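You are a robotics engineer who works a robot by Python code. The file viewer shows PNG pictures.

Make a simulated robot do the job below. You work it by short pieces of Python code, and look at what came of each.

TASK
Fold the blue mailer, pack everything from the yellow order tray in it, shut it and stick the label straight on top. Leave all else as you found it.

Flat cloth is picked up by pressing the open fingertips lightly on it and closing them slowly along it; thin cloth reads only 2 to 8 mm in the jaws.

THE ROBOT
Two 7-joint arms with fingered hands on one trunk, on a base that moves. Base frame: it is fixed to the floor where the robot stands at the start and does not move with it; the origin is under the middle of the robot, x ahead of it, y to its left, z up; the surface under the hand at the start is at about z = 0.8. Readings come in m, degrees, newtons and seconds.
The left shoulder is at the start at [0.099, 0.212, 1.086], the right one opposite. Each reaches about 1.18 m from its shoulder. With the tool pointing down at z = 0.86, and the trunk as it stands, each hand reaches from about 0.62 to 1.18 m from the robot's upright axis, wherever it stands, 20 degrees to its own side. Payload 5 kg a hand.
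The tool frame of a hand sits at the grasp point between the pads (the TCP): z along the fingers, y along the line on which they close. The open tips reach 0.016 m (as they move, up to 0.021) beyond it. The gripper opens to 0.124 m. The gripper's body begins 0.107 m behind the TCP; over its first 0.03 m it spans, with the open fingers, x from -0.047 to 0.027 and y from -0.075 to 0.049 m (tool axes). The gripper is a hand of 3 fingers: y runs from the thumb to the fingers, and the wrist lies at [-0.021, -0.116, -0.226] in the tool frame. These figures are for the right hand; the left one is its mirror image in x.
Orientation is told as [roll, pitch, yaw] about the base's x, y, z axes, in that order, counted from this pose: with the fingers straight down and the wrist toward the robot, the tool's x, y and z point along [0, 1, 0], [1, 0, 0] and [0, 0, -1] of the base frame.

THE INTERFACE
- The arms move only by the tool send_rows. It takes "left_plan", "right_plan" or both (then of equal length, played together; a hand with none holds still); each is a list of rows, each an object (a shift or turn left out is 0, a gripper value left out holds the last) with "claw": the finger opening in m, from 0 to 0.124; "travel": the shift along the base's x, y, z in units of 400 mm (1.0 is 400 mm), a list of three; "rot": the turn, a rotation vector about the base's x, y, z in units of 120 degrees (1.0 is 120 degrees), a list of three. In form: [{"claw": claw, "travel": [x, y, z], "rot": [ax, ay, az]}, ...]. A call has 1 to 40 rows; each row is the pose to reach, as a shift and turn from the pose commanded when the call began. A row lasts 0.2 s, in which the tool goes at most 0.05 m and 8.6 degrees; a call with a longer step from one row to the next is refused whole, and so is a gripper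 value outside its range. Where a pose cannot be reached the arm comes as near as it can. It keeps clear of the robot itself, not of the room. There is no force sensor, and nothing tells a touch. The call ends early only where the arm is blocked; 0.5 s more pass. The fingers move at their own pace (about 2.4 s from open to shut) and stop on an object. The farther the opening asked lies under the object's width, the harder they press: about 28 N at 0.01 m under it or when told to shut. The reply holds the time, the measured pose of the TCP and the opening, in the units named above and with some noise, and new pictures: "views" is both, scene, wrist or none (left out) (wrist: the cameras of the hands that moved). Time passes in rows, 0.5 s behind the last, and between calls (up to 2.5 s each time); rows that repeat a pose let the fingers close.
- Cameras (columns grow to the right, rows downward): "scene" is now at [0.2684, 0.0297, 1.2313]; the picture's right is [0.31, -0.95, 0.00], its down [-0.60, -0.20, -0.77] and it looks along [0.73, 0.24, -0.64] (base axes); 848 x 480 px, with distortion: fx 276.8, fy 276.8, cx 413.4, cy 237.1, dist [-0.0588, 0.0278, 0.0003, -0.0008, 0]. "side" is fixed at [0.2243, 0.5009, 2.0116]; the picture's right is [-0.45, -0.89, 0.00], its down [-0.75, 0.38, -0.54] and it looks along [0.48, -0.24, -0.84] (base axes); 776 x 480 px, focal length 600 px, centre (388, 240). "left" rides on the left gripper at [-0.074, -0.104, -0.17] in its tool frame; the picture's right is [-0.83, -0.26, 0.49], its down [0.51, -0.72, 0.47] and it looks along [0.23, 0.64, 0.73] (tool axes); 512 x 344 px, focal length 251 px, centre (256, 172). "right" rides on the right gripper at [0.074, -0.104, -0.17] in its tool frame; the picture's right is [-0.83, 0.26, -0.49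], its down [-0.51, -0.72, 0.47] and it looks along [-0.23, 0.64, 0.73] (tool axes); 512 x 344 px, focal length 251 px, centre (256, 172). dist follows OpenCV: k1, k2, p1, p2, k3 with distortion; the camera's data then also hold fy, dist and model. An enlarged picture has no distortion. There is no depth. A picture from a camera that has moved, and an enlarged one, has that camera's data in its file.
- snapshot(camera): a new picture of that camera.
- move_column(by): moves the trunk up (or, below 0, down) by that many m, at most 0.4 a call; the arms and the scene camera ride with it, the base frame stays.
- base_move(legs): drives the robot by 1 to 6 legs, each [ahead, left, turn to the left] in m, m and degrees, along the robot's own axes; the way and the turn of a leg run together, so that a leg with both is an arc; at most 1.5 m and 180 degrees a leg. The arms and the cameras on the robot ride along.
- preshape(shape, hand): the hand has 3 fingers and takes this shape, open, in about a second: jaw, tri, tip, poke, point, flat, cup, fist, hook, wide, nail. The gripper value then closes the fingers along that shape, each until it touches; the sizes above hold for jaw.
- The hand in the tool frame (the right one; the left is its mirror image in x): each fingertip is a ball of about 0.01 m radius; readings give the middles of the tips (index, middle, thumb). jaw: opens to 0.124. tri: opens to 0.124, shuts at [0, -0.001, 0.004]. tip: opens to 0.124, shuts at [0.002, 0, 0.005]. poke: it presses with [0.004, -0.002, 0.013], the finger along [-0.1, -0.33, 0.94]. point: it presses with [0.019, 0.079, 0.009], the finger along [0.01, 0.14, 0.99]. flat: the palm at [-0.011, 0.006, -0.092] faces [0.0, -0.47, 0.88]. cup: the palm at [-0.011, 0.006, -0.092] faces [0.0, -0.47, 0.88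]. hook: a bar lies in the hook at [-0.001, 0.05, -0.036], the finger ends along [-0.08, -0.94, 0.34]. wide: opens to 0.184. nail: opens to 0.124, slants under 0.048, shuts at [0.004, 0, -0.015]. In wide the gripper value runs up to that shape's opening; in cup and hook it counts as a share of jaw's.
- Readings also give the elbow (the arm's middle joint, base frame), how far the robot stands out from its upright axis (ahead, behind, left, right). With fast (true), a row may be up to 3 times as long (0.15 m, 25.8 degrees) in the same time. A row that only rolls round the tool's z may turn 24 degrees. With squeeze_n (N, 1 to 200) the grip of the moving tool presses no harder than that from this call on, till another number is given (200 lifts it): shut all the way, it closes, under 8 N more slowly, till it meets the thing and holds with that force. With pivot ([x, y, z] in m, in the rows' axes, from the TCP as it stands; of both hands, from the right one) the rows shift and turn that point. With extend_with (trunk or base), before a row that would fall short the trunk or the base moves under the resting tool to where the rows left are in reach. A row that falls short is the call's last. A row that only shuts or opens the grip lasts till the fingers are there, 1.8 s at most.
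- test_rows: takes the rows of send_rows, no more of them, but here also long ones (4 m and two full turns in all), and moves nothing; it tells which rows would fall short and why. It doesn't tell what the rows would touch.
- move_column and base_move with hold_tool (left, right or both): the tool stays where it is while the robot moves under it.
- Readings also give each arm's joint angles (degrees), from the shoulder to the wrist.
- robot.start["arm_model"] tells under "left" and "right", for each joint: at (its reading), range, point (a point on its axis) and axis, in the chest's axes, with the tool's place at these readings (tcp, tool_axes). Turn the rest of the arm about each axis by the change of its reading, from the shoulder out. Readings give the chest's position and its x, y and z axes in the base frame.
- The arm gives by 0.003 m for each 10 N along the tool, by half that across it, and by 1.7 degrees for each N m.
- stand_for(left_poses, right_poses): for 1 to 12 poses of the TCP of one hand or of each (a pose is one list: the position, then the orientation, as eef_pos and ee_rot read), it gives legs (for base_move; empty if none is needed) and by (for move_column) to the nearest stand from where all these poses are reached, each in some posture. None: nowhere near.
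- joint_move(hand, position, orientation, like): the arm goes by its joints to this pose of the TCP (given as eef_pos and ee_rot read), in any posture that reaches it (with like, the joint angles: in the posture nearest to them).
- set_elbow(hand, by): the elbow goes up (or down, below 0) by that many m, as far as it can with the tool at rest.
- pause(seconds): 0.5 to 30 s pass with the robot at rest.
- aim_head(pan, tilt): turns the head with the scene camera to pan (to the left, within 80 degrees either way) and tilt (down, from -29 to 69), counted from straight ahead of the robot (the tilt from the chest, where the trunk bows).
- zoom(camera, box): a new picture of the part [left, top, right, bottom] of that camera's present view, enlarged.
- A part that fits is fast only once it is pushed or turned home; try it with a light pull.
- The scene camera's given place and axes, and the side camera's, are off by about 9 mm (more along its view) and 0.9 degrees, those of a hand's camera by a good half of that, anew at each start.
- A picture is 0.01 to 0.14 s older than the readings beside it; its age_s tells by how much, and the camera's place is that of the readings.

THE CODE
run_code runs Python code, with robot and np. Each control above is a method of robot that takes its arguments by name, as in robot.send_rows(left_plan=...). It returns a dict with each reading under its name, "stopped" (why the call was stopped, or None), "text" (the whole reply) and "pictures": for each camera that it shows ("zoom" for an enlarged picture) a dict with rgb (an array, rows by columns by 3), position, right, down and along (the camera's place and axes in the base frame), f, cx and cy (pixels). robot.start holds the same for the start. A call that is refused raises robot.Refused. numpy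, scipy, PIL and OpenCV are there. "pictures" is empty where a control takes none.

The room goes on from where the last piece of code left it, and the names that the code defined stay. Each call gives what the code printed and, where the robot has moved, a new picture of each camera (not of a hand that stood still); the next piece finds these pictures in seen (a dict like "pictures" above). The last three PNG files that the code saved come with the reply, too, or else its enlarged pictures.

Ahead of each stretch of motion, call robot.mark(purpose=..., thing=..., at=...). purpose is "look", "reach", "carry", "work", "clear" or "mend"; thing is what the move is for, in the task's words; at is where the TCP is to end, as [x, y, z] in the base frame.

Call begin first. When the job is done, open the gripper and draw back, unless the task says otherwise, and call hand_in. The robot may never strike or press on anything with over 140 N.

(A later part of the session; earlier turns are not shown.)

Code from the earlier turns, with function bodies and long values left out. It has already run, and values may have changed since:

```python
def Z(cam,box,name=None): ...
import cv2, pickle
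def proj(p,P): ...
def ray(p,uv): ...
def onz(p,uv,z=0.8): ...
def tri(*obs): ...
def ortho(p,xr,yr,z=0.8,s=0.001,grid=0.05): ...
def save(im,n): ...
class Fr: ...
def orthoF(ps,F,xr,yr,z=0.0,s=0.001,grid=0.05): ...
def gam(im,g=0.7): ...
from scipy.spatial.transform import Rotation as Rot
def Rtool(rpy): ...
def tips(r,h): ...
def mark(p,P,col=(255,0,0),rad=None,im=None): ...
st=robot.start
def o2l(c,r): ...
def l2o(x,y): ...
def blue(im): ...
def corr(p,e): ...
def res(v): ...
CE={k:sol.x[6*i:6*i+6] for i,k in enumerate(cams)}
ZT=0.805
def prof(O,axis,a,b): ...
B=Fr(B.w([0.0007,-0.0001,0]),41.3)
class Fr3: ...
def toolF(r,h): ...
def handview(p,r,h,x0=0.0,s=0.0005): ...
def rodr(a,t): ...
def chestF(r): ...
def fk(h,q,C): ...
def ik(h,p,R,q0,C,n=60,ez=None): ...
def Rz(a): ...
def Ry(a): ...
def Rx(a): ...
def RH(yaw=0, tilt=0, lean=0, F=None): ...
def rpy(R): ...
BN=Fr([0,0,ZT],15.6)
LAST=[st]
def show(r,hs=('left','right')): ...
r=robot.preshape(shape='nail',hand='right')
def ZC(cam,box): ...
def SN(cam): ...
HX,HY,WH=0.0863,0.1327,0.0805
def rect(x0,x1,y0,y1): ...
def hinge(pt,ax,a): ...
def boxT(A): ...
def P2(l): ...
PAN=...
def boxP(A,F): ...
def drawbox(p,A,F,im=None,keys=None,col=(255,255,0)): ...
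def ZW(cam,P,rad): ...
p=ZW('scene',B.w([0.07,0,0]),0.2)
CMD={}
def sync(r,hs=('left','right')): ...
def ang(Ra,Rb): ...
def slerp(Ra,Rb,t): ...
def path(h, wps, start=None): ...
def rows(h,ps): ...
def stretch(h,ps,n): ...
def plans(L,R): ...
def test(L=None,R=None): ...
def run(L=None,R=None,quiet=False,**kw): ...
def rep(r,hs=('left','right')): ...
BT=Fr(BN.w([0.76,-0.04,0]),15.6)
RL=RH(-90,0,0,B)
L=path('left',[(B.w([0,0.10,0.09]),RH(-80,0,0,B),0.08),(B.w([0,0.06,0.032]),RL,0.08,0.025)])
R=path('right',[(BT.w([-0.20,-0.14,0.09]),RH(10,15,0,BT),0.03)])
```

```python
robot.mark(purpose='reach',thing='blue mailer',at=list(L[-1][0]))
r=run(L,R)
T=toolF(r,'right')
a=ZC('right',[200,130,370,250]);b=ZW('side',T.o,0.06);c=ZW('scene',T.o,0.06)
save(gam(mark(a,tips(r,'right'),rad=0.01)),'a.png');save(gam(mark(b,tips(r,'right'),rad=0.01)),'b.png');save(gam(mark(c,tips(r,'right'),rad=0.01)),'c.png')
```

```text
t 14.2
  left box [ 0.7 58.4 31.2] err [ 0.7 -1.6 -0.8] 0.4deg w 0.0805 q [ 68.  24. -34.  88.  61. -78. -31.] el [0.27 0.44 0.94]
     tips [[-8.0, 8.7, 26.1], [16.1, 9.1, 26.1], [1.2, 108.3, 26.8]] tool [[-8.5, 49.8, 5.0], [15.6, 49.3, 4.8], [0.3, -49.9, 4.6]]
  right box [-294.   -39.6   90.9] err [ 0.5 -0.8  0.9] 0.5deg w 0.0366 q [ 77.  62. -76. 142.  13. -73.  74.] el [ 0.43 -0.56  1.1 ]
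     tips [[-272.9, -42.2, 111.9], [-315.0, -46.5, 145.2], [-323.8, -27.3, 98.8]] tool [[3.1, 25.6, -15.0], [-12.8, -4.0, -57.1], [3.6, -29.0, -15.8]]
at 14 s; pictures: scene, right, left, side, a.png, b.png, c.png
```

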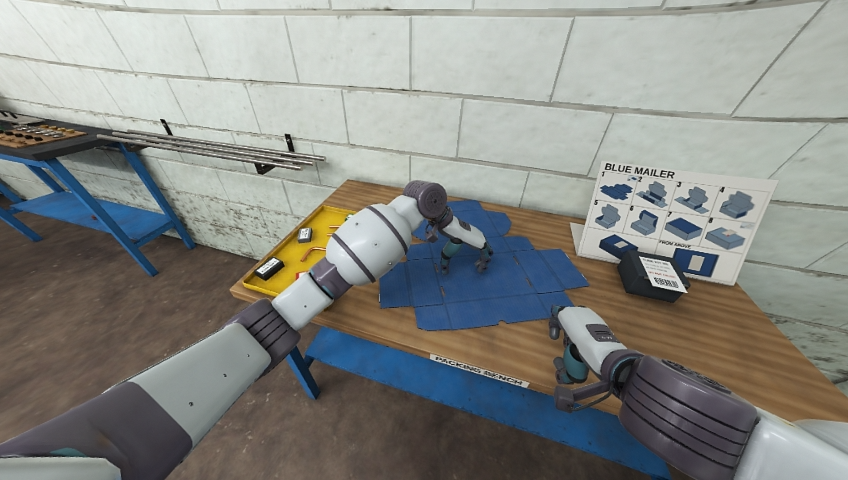

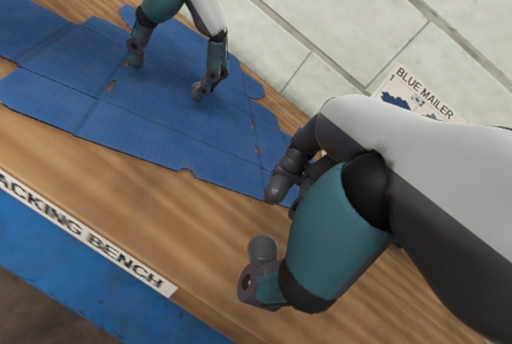

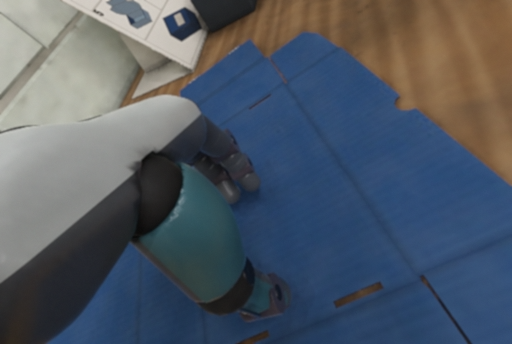

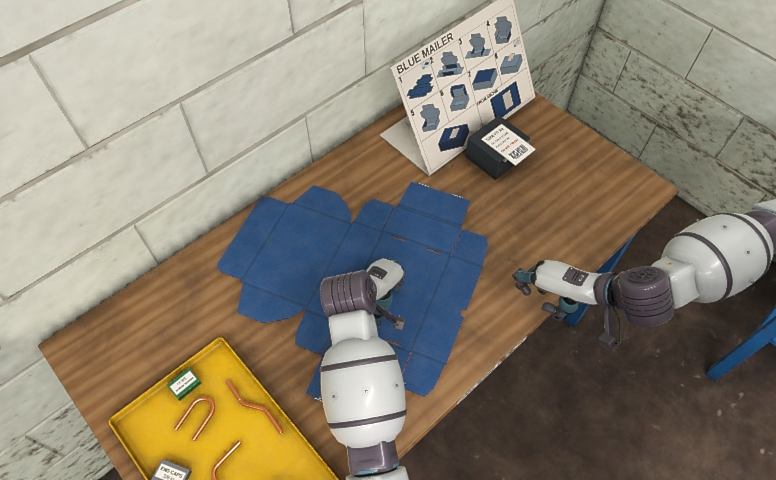

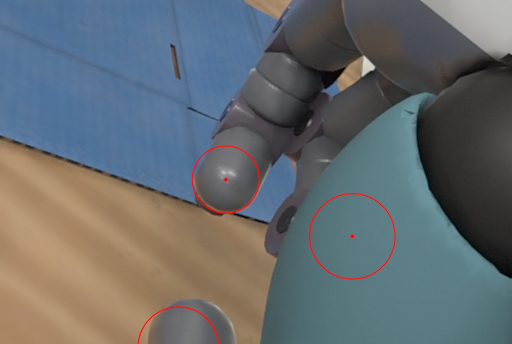

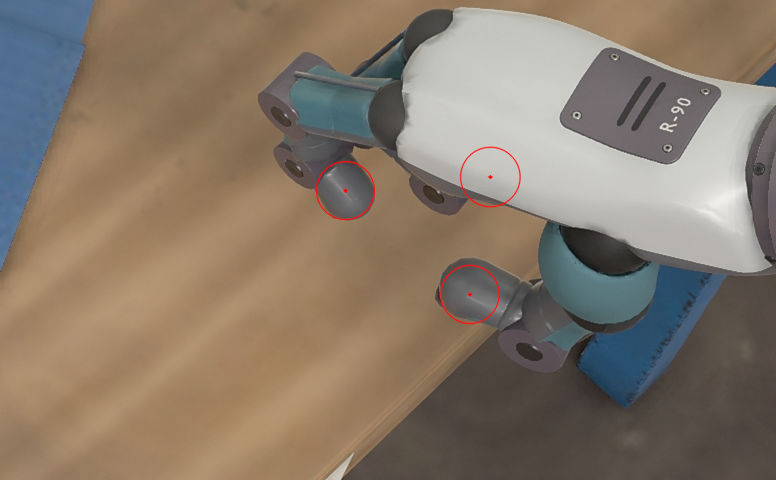

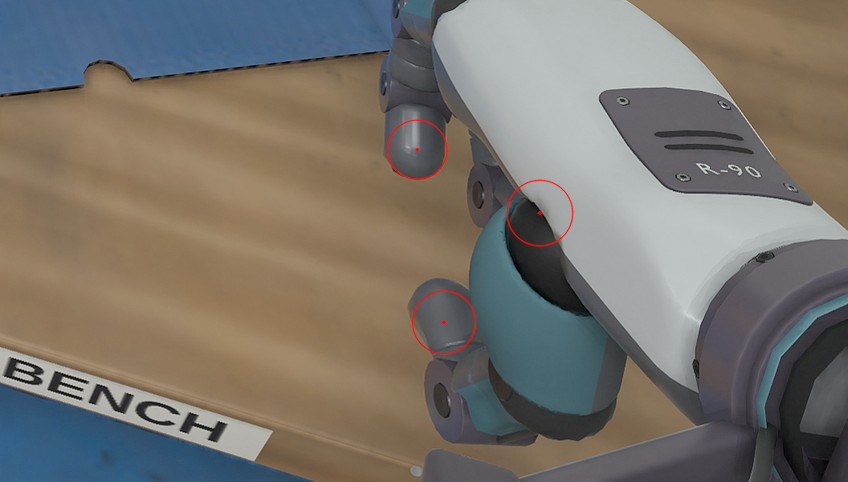

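```python
robot.mark(purpose='reach',thing='blue mailer',at=list(B.w([0,0.06,0.012])))
r=run(path('left',[(B.w([0,0.06,0.012]),RL,None,0.007)]))
T=toolF(r,'right')
a=ZC('right',[220,200,340,320]);save(gam(mark(a,tips(r,'right'),rad=0.01),0.6),'a.png')
b=ZC('right',[110,20,260,120]);save(gam(mark(b,tips(r,'left'),rad=0.01),0.6),'b.png')
```

```text
t 15.3
  left box [ 2.2 61.5 14. ] err [2.2 1.5 2. ] 0.3deg w 0.08 q [ 66.  24. -34.  87.  61. -77. -32.] el [0.26 0.44 0.93]
     tips [[-5.6, 12.5, 9.8], [17.7, 12.1, 9.4], [2.6, 111.4, 9.1]] tool [[-7.7, 49.0, 4.5], [15.6, 49.3, 4.8], [0.3, -49.9, 4.6]]
  right box [-294.7  -39.5   91.9] err [-0.2 -0.7  1.9] 0.4deg w 0.0293 q [ 77.  62. -76. 142.  13. -73.  75.] el [ 0.43 -0.56  1.1 ]
     tips [[-273.8, -41.2, 111.0], [-315.7, -46.7, 146.2], [-321.9, -28.5, 101.6]] tool [[4.0, 24.7, -13.3], [-12.8, -4.0, -57.1], [3.2, -25.8, -16.8]]
at 15 s; pictures: scene, right, left, side, a.png, b.png
```

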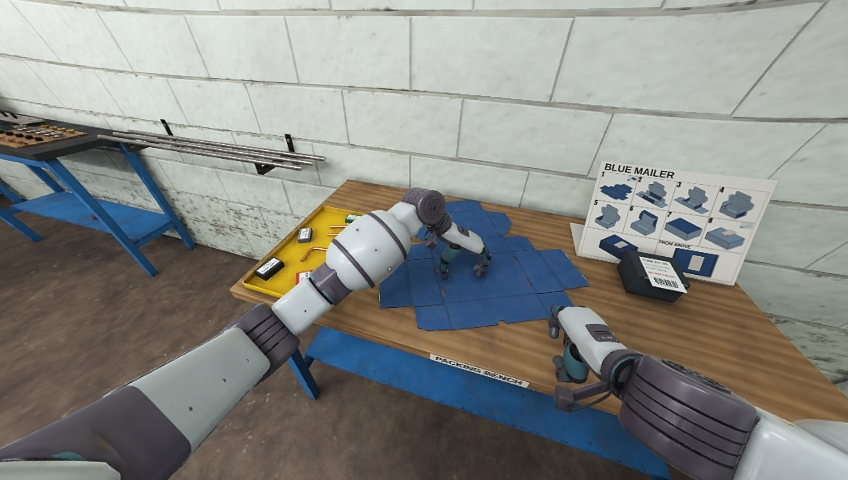

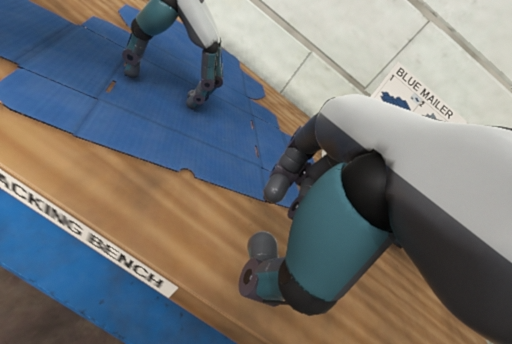

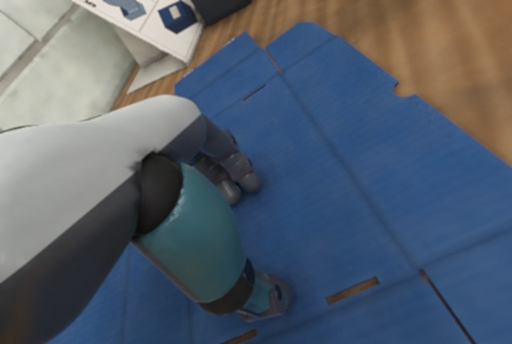

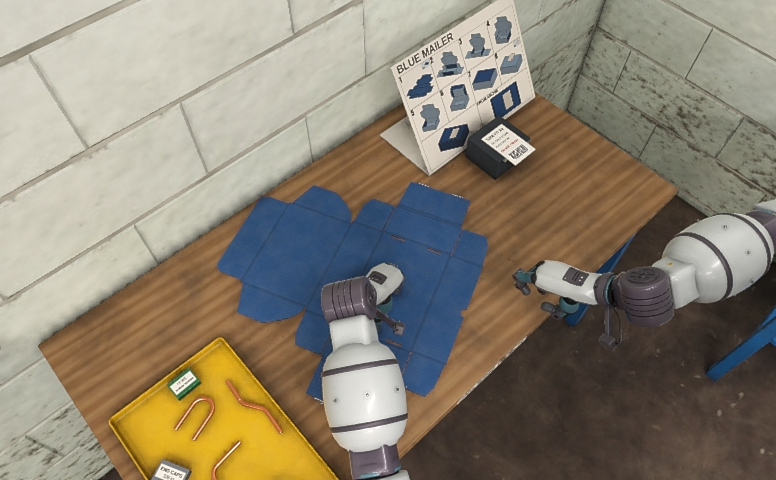

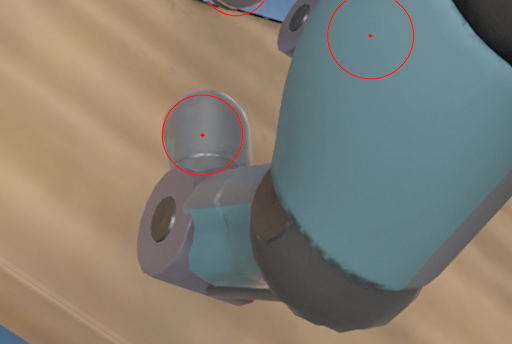

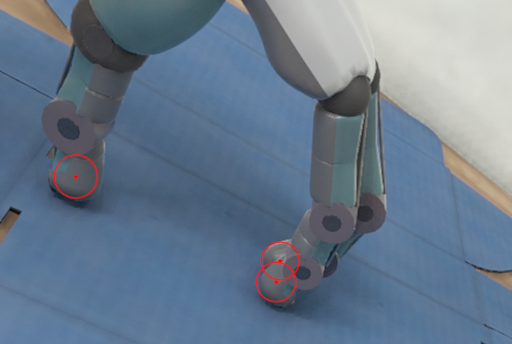

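```python
robot.mark(purpose='work',thing='blue mailer',at=list(B.w([0,0.06,0.009])))
r=run(path('left',[(B.w([0,0.06,0.009]),RL,None,0.007)]))
b=ZC('right',[110,40,230,120]);save(gam(mark(b,tips(r,'left'),rad=0.01),0.6),'b.png')
```

```text
t 16.1
  left box [ 1.1 59.4 13.9] err [ 1.1 -0.6  4.9] 0.5deg w 0.0789 q [ 66.  24. -34.  87.  61. -77. -32.] el [0.27 0.44 0.93]
     tips [[-8.4, 9.3, 10.4], [16.9, 10.0, 9.2], [1.0, 110.2, 9.6]] tool [[-9.4, 50.1, 3.9], [15.9, 49.3, 5.1], [-0.3, -50.9, 3.9]]
  right box [-295.3  -39.6   91.9] err [-0.8 -0.8  1.9] 0.4deg w 0.0293 q [ 77.  62. -76. 142.  13. -73.  75.] el [ 0.43 -0.56  1.1 ]
     tips [[-274.4, -41.3, 111.0], [-316.3, -46.8, 146.2], [-322.5, -28.6, 101.6]] tool [[4.0, 24.7, -13.3], [-12.8, -4.0, -57.1], [3.2, -25.8, -16.8]]
at 16 s; pictures: scene, side, b.png
```

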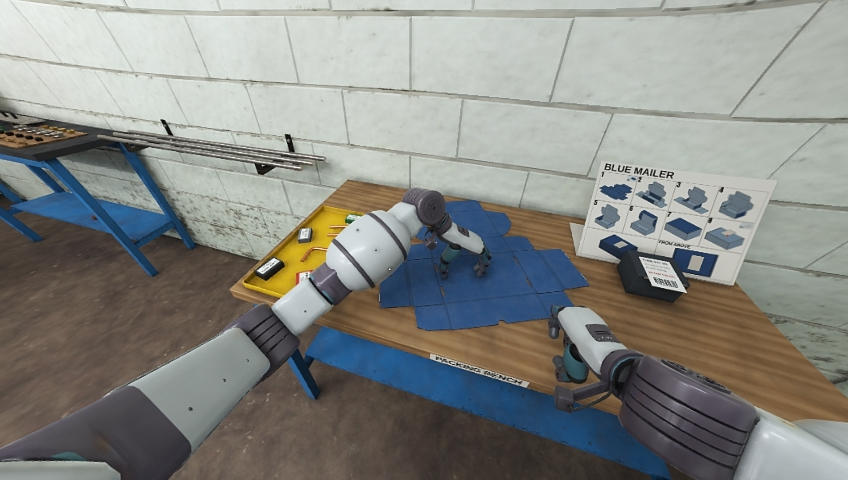

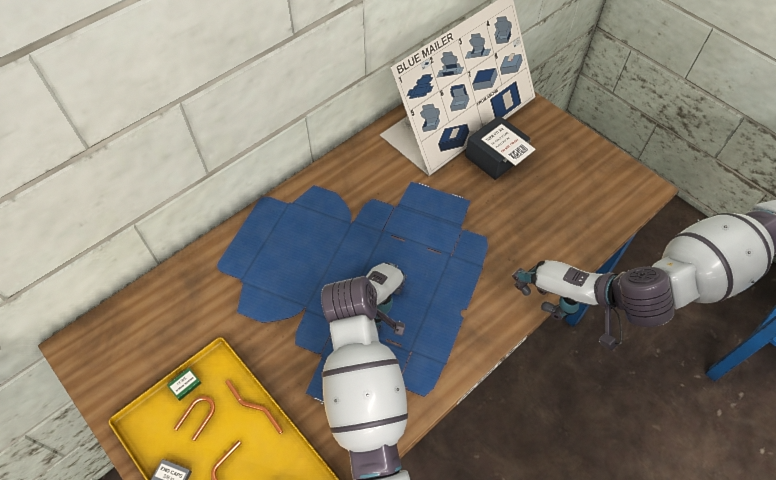

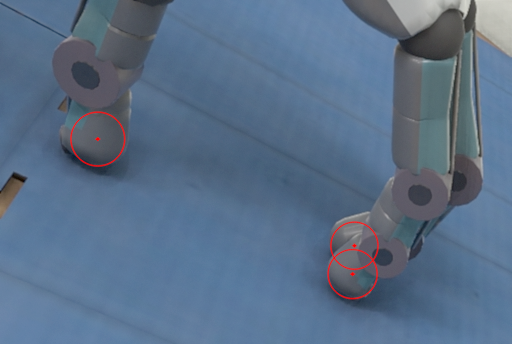

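```python
wps=[]
for t in np.linspace(0,1,13)[1:]:
    s=min(1,t*1.4);F=Fr(B.o+(BT.o-B.o)*s,B.yaw+(BT.yaw-B.yaw)*t)
    wps.append((F.w([0,0.06,0.0108]),RH(-90,0,0,F),None,0.02))
robot.mark(purpose='work',thing='blue mailer',at=list(wps[-1][0]))
r=run(path('left',wps))
B0=B
p=ZW('scene',BT.w([0.07,0,0]),0.24);save(drawbox(p,{},BT),'a.png')
```

```text
t 18.9
  left box [-26.1  54.7  12.4] err [1.4 0.  1.6] 0.5deg w 0.0797 q [ 70.  22. -37.  81.  73. -85. -56.] el [0.3  0.44 0.95]
     tips [[-55.5, 14.1, 7.7], [-33.2, 5.3, 7.8], [-5.7, 99.9, 8.5]] tool [[-9.0, 49.3, 5.0], [14.9, 47.6, 4.8], [-1.0, -49.6, 3.6]]
  right box [-295.   -39.4   92. ] err [-0.5 -0.6  2. ] 0.4deg w 0.0293 q [ 77.  62. -76. 142.  13. -73.  75.] el [ 0.43 -0.56  1.1 ]
     tips [[-274.1, -41.0, 111.1], [-316.0, -46.6, 146.3], [-322.2, -28.3, 101.7]] tool [[4.0, 24.7, -13.3], [-12.8, -4.0, -57.1], [3.2, -25.8, -16.8]]
at 19 s; pictures: scene, left, side, a.png
```

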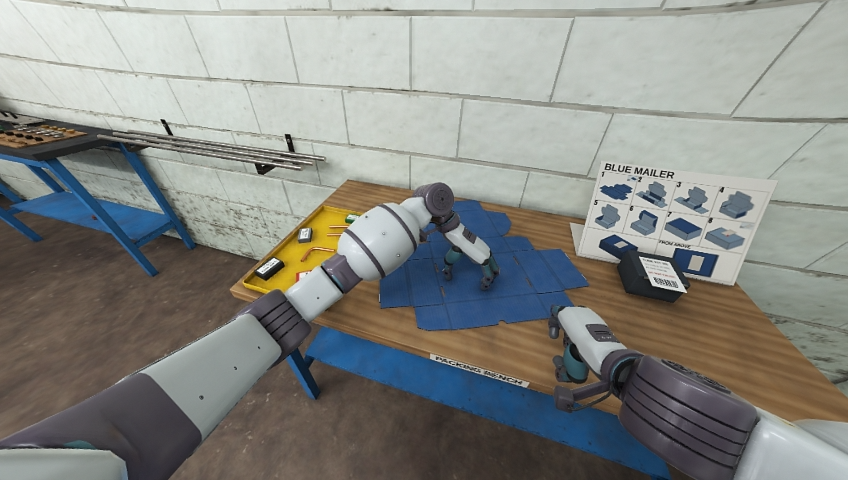

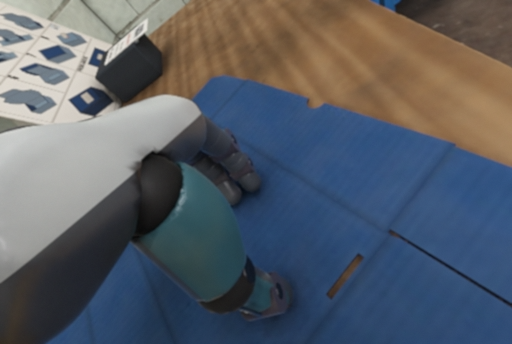

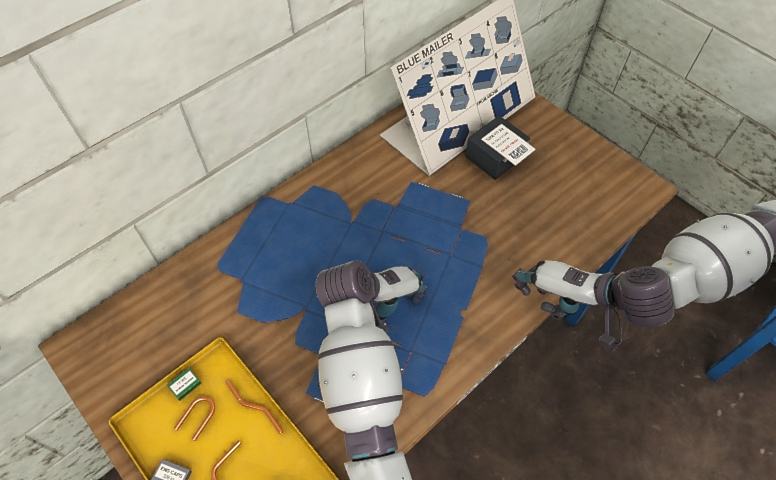

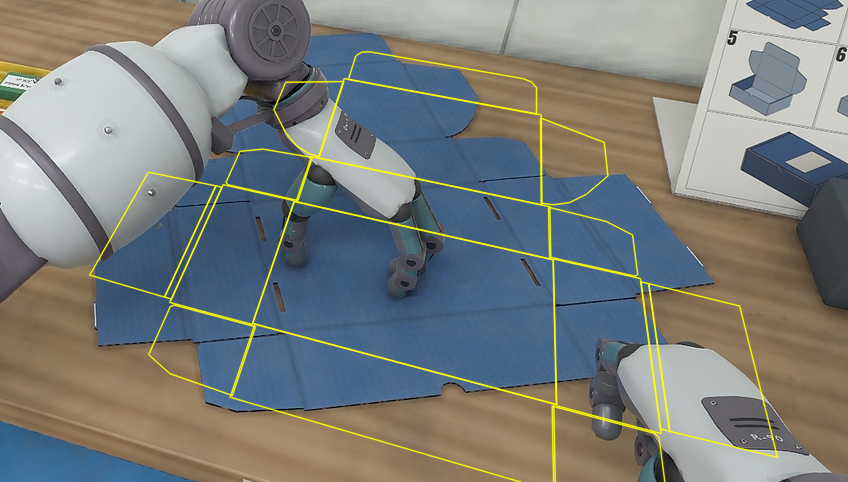

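```python
T=toolF(LAST[0],'right');tp=tips(LAST[0],'right')
pb=ZW('side',(tp[0]+tp[2])/2,0.02);pc=ZW('scene',(tp[0]+tp[2])/2,0.02);pa=ZC('right',[215,165,335,315])
def crop(p,P,rad,k=2):
    uv=proj(p,P)[0];d=(np.array(P)-p['position'])@p['along'];hh=int(p['f']*rad/d);h,w=p['rgb'].shape[:2]
    x0=max(0,int(uv[0])-hh);y0=max(0,int(uv[1])-hh);q=dict(p)
    q['rgb']=cv2.resize(p['rgb'][y0:int(uv[1])+hh,x0:int(uv[0])+hh],None,fx=k,fy=k,interpolation=cv2.INTER_CUBIC)
    q['f']=p['f']*k;q['fy']=p.get('fy',p['f'])*k;q['cx']=(p['cx']-x0)*k;q['cy']=(p['cy']-y0)*k;return q
cb=crop(pb,(tp[0]+tp[2])/2,0.055,2);cc=crop(pc,(tp[0]+tp[2])/2,0.055,2);ca=crop(pa,(tp[0]+tp[2])/2,0.07,2)
for n,p in zip('abc',(ca,cb,cc)): save(gam(mark(p,tp),0.6),n+'.png')
```

```text
at 19 s; pictures: a.png, b.png, c.png
```

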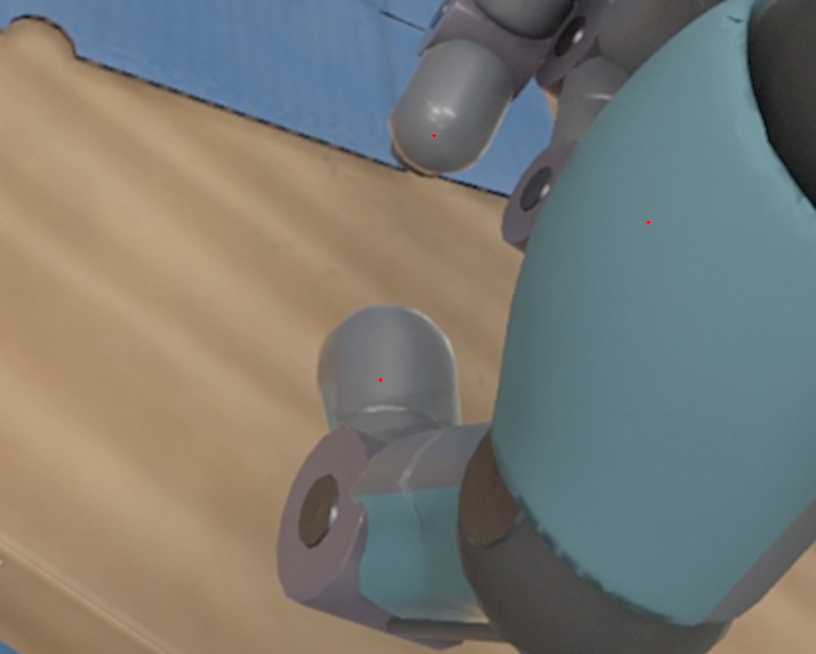

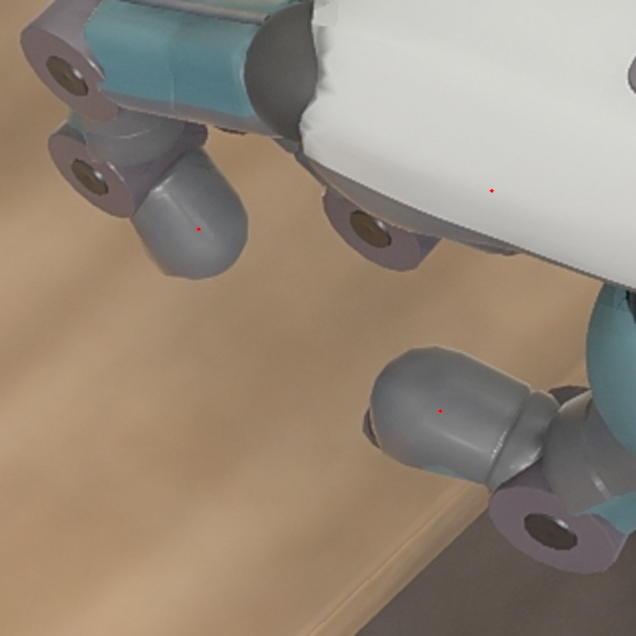

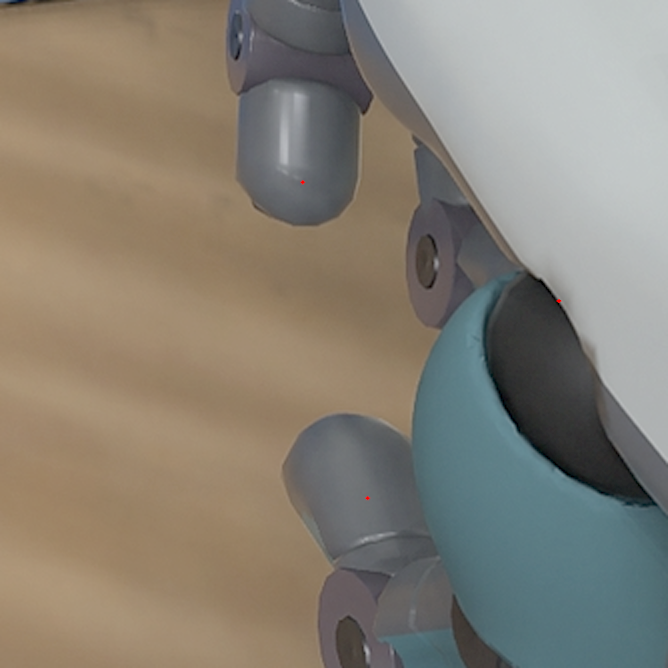

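```python
def tt(*o):
    X,e=tri(*o);return np.round(T.l(X)*1000,1),np.round(np.array(e)*1000,1)
print('thumb IP hub',tt((ca,(317,511)),(cb,(549,531)),(cc,(348,645))))
print('thumb ball',tt((ca,(388,371)),(cb,(434,409)),(cc,(349,480))))
print('thumb neck',tt((ca,(394,440)),(cb,(515,440)),(cc,(385,545))))
print('index ball',tt((ca,(440,125)),(cb,(195,227)),(cc,(298,165))))
print('index DIP hub',tt((ca,(441,12)),(cb,(89,176)),(cc,(236,38))))
print('middle DIP hub',tt((ca,(535,188)),(cb,(371,229)),(cc,(427,262))))
for nm,p,uv in(('thumb nail side',cb,(364,428)),('index nail cam',ca,(410,171)),('index nail scene',cc,(262,213)),('index PIP hub',cb,(66,75))):
    o,d=ray(p,uv);o=T.l(o);d=d@T.R
    print(nm,[np.round((o+d*(x-o[0])/d[0])*1000,1).tolist() for x in(0,0.003,0.006,0.014)])
```

```text
thumb IP hub (array([ 12. , -50.5, -24.5]), array([1.2, 0.2, 1.2]))
thumb ball (array([  4.7, -24.3, -18.4]), array([1.5, 0.1, 1.6]))
thumb neck (array([  4.3, -36.5, -26.6]), array([1.7, 0.5, 2.2]))
index ball (array([  5. ,  26.1, -15.5]), array([0.6, 0.5, 0.7]))
index DIP hub (array([ 13.5,  45.9, -20.2]), array([0.7, 0.1, 0.6]))
middle DIP hub (array([ -3.1,   5.3, -38.9]), array([0.7, 0.2, 0.5]))
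thumb nail side [[0.0, -22.0, 10.6], [3.0, -21.0, 5.2], [6.0, -20.1, -0.2], [14.0, -17.4, -14.5]]
index nail cam [[0.0, 26.2, 2.0], [3.0, 21.1, -4.8], [6.0, 16.0, -11.6], [14.0, 2.4, -29.9]]
index nail scene [[0.0, 28.4, 15.1], [3.0, 25.8, 7.6], [6.0, 23.3, 0.2], [14.0, 16.4, -19.6]]
index PIP hub [[0.0, 59.1, -18.1], [3.0, 59.7, -23.3], [6.0, 60.3, -28.6], [14.0, 61.9, -42.5]]
at 19 s; pictures: none, as the robot has not moved
```

```python
NT={'right':np.array([0.004,-0.020,-0.003]),'left':np.array([-0.004,-0.020,-0.003])}
def at(pt,R,off): return B.w(pt)-R@off
Rn=RH(0,9,0,B)
R=path('right',[(at([-0.185,-0.06,0.025],Rn,NT['right']),Rn,None,0.035),(at([-0.177,-0.06,0.003],Rn,NT['right']),Rn,None,0.012),(at([-0.176,-0.06,-0.005],Rn,NT['right']),Rn,None,0.004)])
robot.mark(purpose='reach',thing='front wall of the blue mailer',at=list(R[-1][0]))
r=run(None,R)
def look3(P,rad=0.05,cams=('right','side','scene'),pts=None,name='a.png',A=None,size=420):
    ims=[];ps={}
    for c in cams:
        p=ZW(c,P,rad);uv=proj(p,P)[0];d=(np.array(P)-p['position'])@p['along'];k=size/(2*p['f']*rad/d)
        q=dict(p);M=np.array([[k,0,size/2-k*uv[0]+0.5*(k-1)],[0,k,size/2-k*uv[1]+0.5*(k-1)]])
        q['rgb']=cv2.warpAffine(p['rgb'],M,(size,size),flags=cv2.INTER_CUBIC);q['f']=p['f']*k;q['fy']=p.get('fy',p['f'])*k;q['cx']=size/2+k*(p['cx']-uv[0]);q['cy']=size/2+k*(p['cy']-uv[1])
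        im=gam(q['rgb'],0.65)
        if A is not None: im=drawbox(q,A,B,im)
        if pts is not None: im=mark(q,pts,im=im)
        ims.append(im);ps[c]=q
    save(np.hstack(ims),name);return ps
def nail(h='right'): return toolF(LAST[0],h).w(NT[h])
print(B.l(nail())*1000)
ps=look3(nail(),0.035,cams=('right','side','scene','left'),pts=nail())
```

```text
t 21.4
  left box [-27.1  53.8  14.3] err [ 0.5 -0.9  3.5] 0.4deg w 0.0833 q [ 70.  22. -37.  81.  73. -85. -56.] el [0.29 0.44 0.95]
     tips [[-56.6, 13.3, 9.7], [-34.5, 1.2, 8.6], [-4.2, 100.0, 9.5]] tool [[-9.0, 49.3, 5.0], [16.2, 50.5, 6.0], [0.5, -51.6, 4.4]]
  right box [-157.8  -63.9   -2.3] err [-2.1  0.1  2.5] 0.3deg w 0.0293 q [ 82.  51. -80. 114.  29. -49.  52.] el [ 0.49 -0.49  1.07]
     tips [[-135.5, -59.9, 14.7], [-170.8, -76.5, 53.5], [-186.0, -60.6, 10.2]] tool [[4.0, 24.7, -13.3], [-12.8, -4.0, -57.1], [3.2, -25.8, -16.8]]
[-178.0483  -59.829    -2.5147]
at 21 s; pictures: scene, right, left, side, a.png
```

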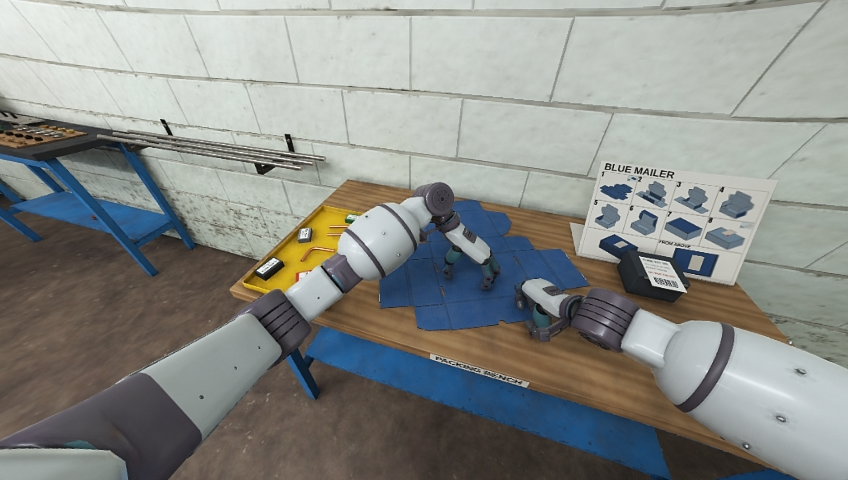

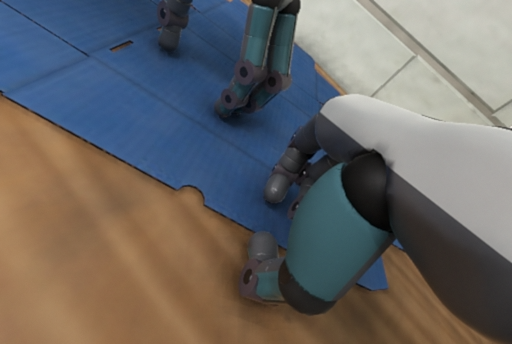

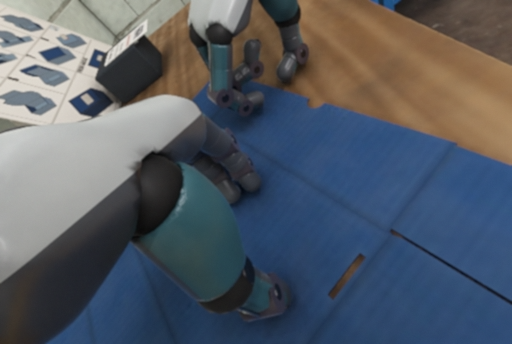

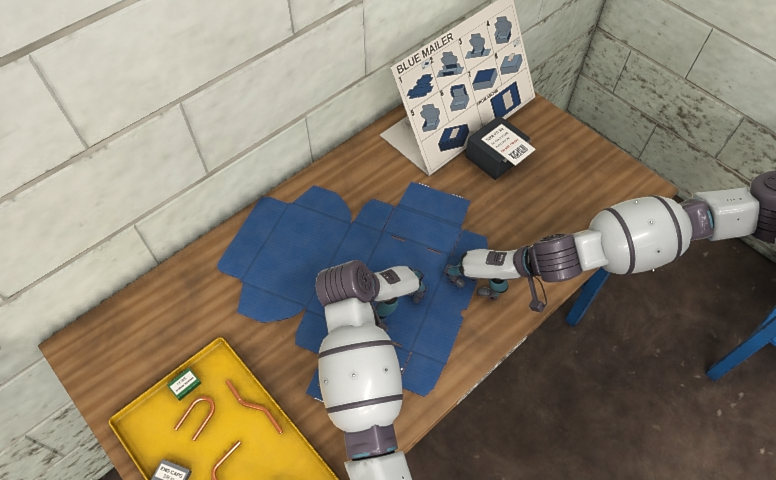

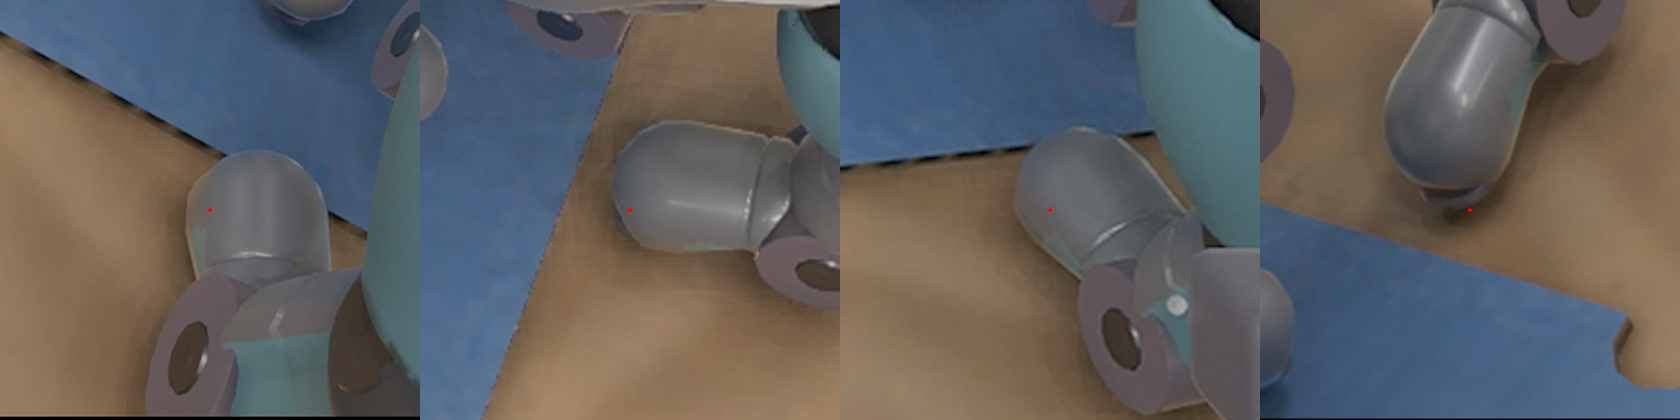

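```python
R=path('right',[(at([-0.171,-0.06,-0.008],Rn,NT['right']),Rn,None,0.003)])
robot.mark(purpose='reach',thing='front wall of the blue mailer',at=list(R[-1][0]))
r=run(None,R)
print(B.l(nail())*1000)
ps=look3(nail(),0.025,cams=('right','left'),pts=nail())
```

```text
t 22.3
  left box [-26.6  55.1  14.4] err [0.9 0.5 3.6] 0.1deg w 0.074 q [ 70.  23. -38.  81.  73. -86. -56.] el [0.3  0.44 0.95]
     tips [[-52.8, 19.2, 10.4], [-33.0, 4.8, 9.6], [-7.3, 96.2, 9.9]] tool [[-8.0, 43.7, 4.1], [16.1, 48.1, 4.9], [-0.4, -45.4, 4.4]]
  right box [-152.2  -64.9   -5.7] err [-1.4 -0.9  2.1] 0.3deg w 0.0293 q [ 82.  51. -80. 113.  29. -49.  51.] el [ 0.49 -0.48  1.07]
     tips [[-129.9, -60.8, 11.3], [-165.2, -77.4, 50.1], [-180.3, -61.5, 6.8]] tool [[4.0, 24.7, -13.3], [-12.8, -4.0, -57.1], [3.2, -25.8, -16.8]]
[-172.3871  -60.8092   -5.9147]
at 22 s; pictures: scene, right, left, side, a.png
```

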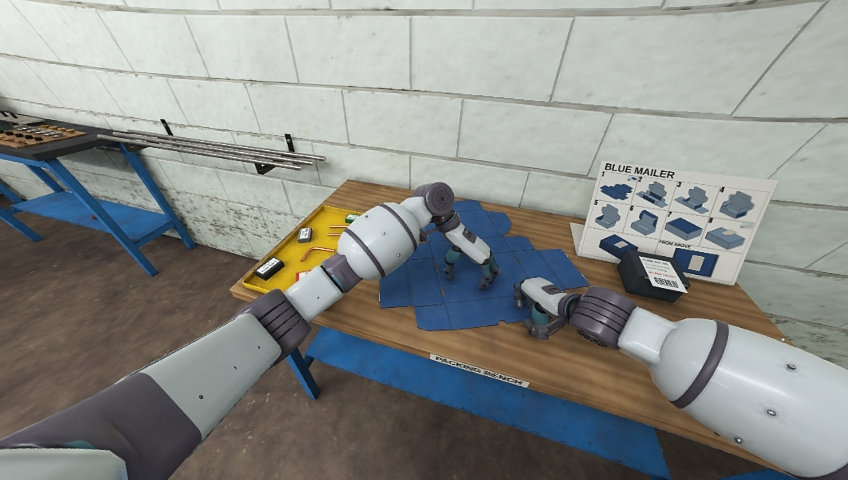

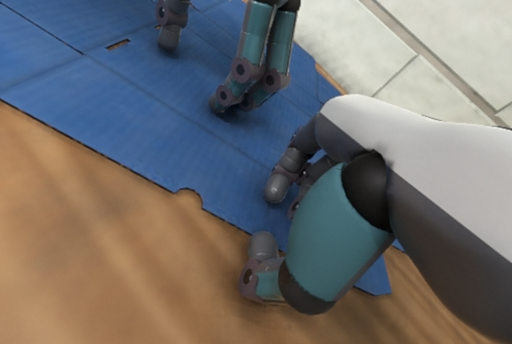

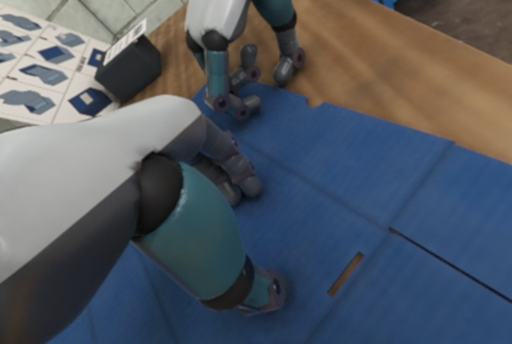

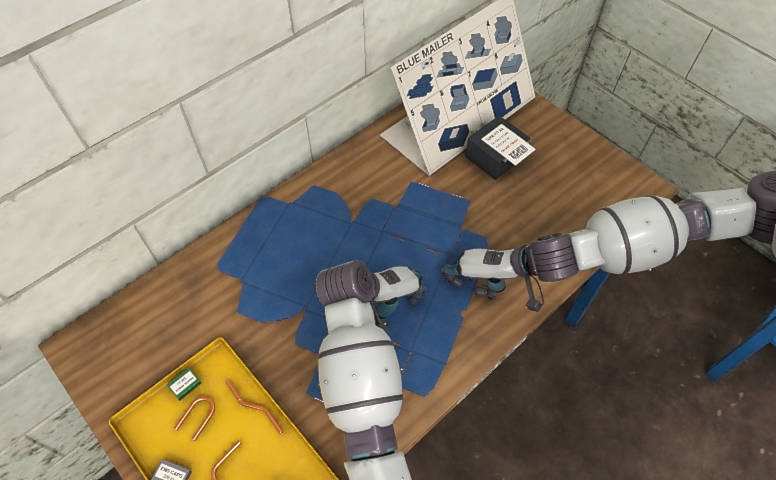

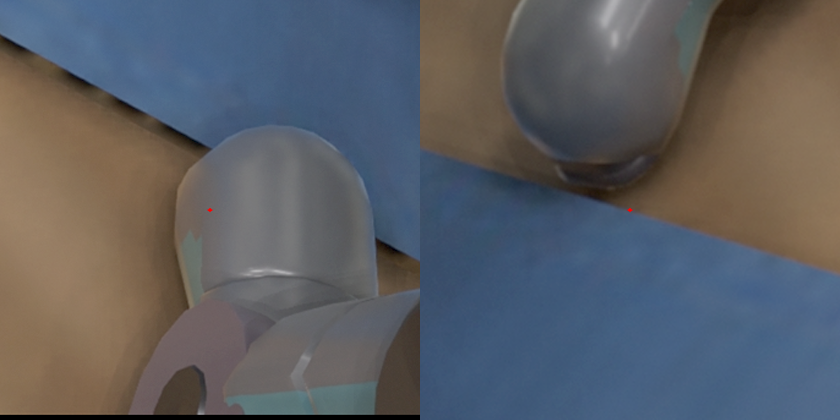

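```python
R=path('right',[(at([-0.171,-0.06,-0.0105],Rn,NT['right']),Rn,None,0.003)])
robot.mark(purpose='reach',thing='front wall of the blue mailer',at=list(R[-1][0]))
r=run(None,R)
print(B.l(nail())*1000)
ps=look3(nail(),0.025,cams=('right','left'),pts=nail())
```

```text
t 23.0
  left box [-26.3  54.6  14.1] err [ 1.2 -0.1  3.3] 0.1deg w 0.0778 q [ 70.  22. -38.  81.  73. -85. -56.] el [0.29 0.44 0.95]
     tips [[-54.6, 14.1, 9.2], [-32.7, 4.3, 9.2], [-6.2, 96.4, 10.6]] tool [[-7.9, 48.7, 4.9], [16.1, 48.1, 4.9], [0.0, -46.4, 3.5]]
  right box [-151.8  -63.8   -6.9] err [-1.   0.2  3.4] 0.2deg w 0.0295 q [ 82.  51. -80. 113.  29. -49.  51.] el [ 0.49 -0.48  1.07]
     tips [[-129.5, -59.8, 10.1], [-164.7, -76.4, 48.9], [-179.3, -60.3, 4.3]] tool [[4.0, 24.7, -13.3], [-12.8, -4.0, -57.1], [3.4, -25.4, -15.4]]
[-172.028   -59.7939   -7.0794]
at 23 s; pictures: scene, left, side, a.png
```

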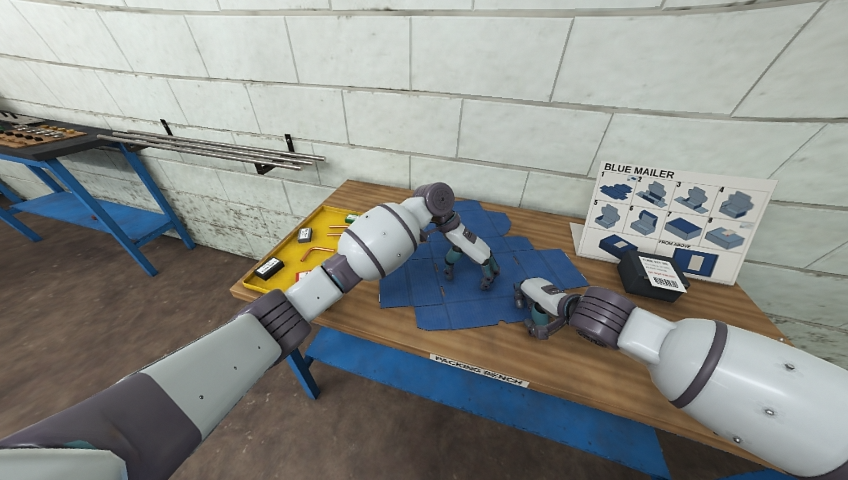

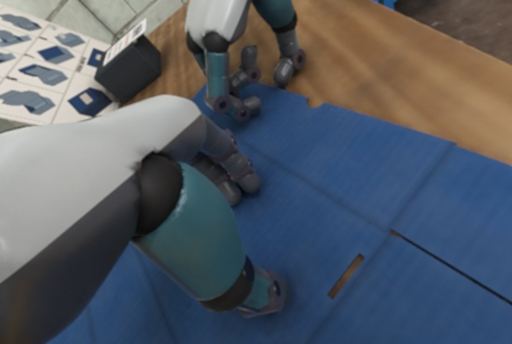

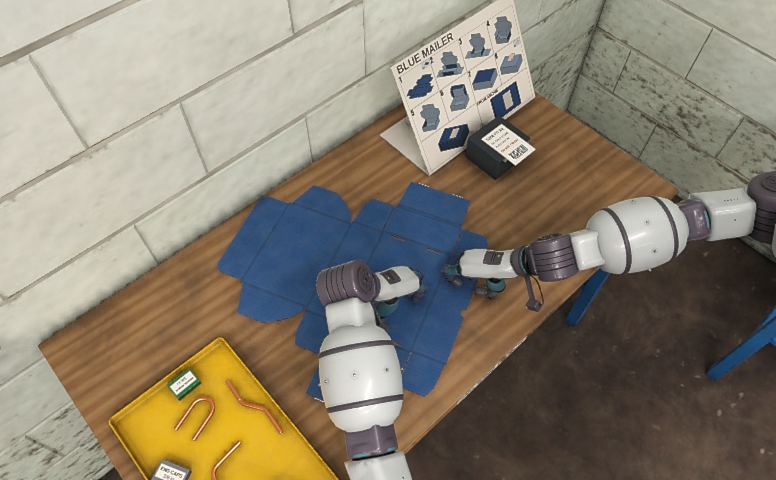

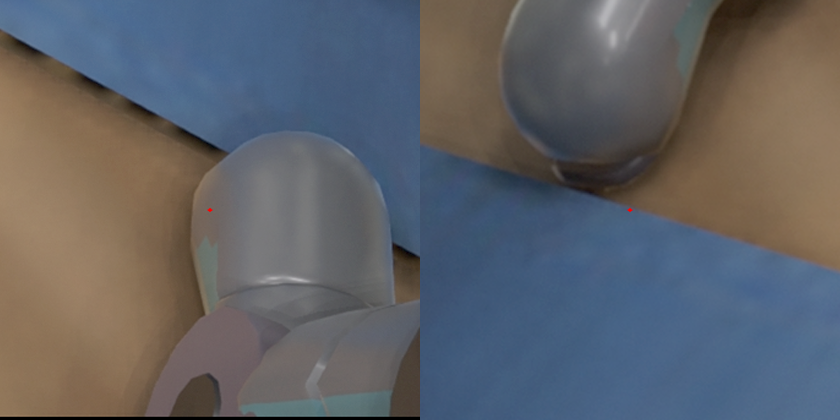

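```python
R=path('right',[(at([-0.162,-0.06,-0.0105],Rn,NT['right']),Rn,None,0.003)])
robot.mark(purpose='work',thing='front wall of the blue mailer',at=list(R[-1][0]))
r=run(None,R)
print(B.l(nail())*1000)
ps=look3(nail(),0.025,cams=('right','left','side','scene'),pts=nail())
```

```text
t 24.1
  left box [-26.2  54.9  13.6] err [1.4 0.2 2.8] 0.4deg w 0.077 q [ 70.  22. -37.  81.  73. -85. -56.] el [0.29 0.43 0.94]
     tips [[-54.7, 13.8, 9.1], [-32.3, 3.2, 8.7], [-3.9, 100.5, 9.6]] tool [[-7.9, 49.4, 4.8], [16.9, 49.2, 5.3], [0.3, -50.8, 3.6]]
  right box [-140.6  -63.5   -6.5] err [1.1 0.5 3.8] 0.3deg w 0.0307 q [ 83.  50. -80. 112.  30. -49.  51.] el [ 0.49 -0.48  1.07]
     tips [[-118.3, -59.5, 10.4], [-153.5, -76.0, 49.4], [-169.2, -62.0, 4.9]] tool [[4.0, 24.7, -13.3], [-12.8, -4.0, -57.1], [1.4, -26.5, -15.7]]
[-160.8508  -59.4911   -6.6511]
at 24 s; pictures: scene, right, side, a.png
```

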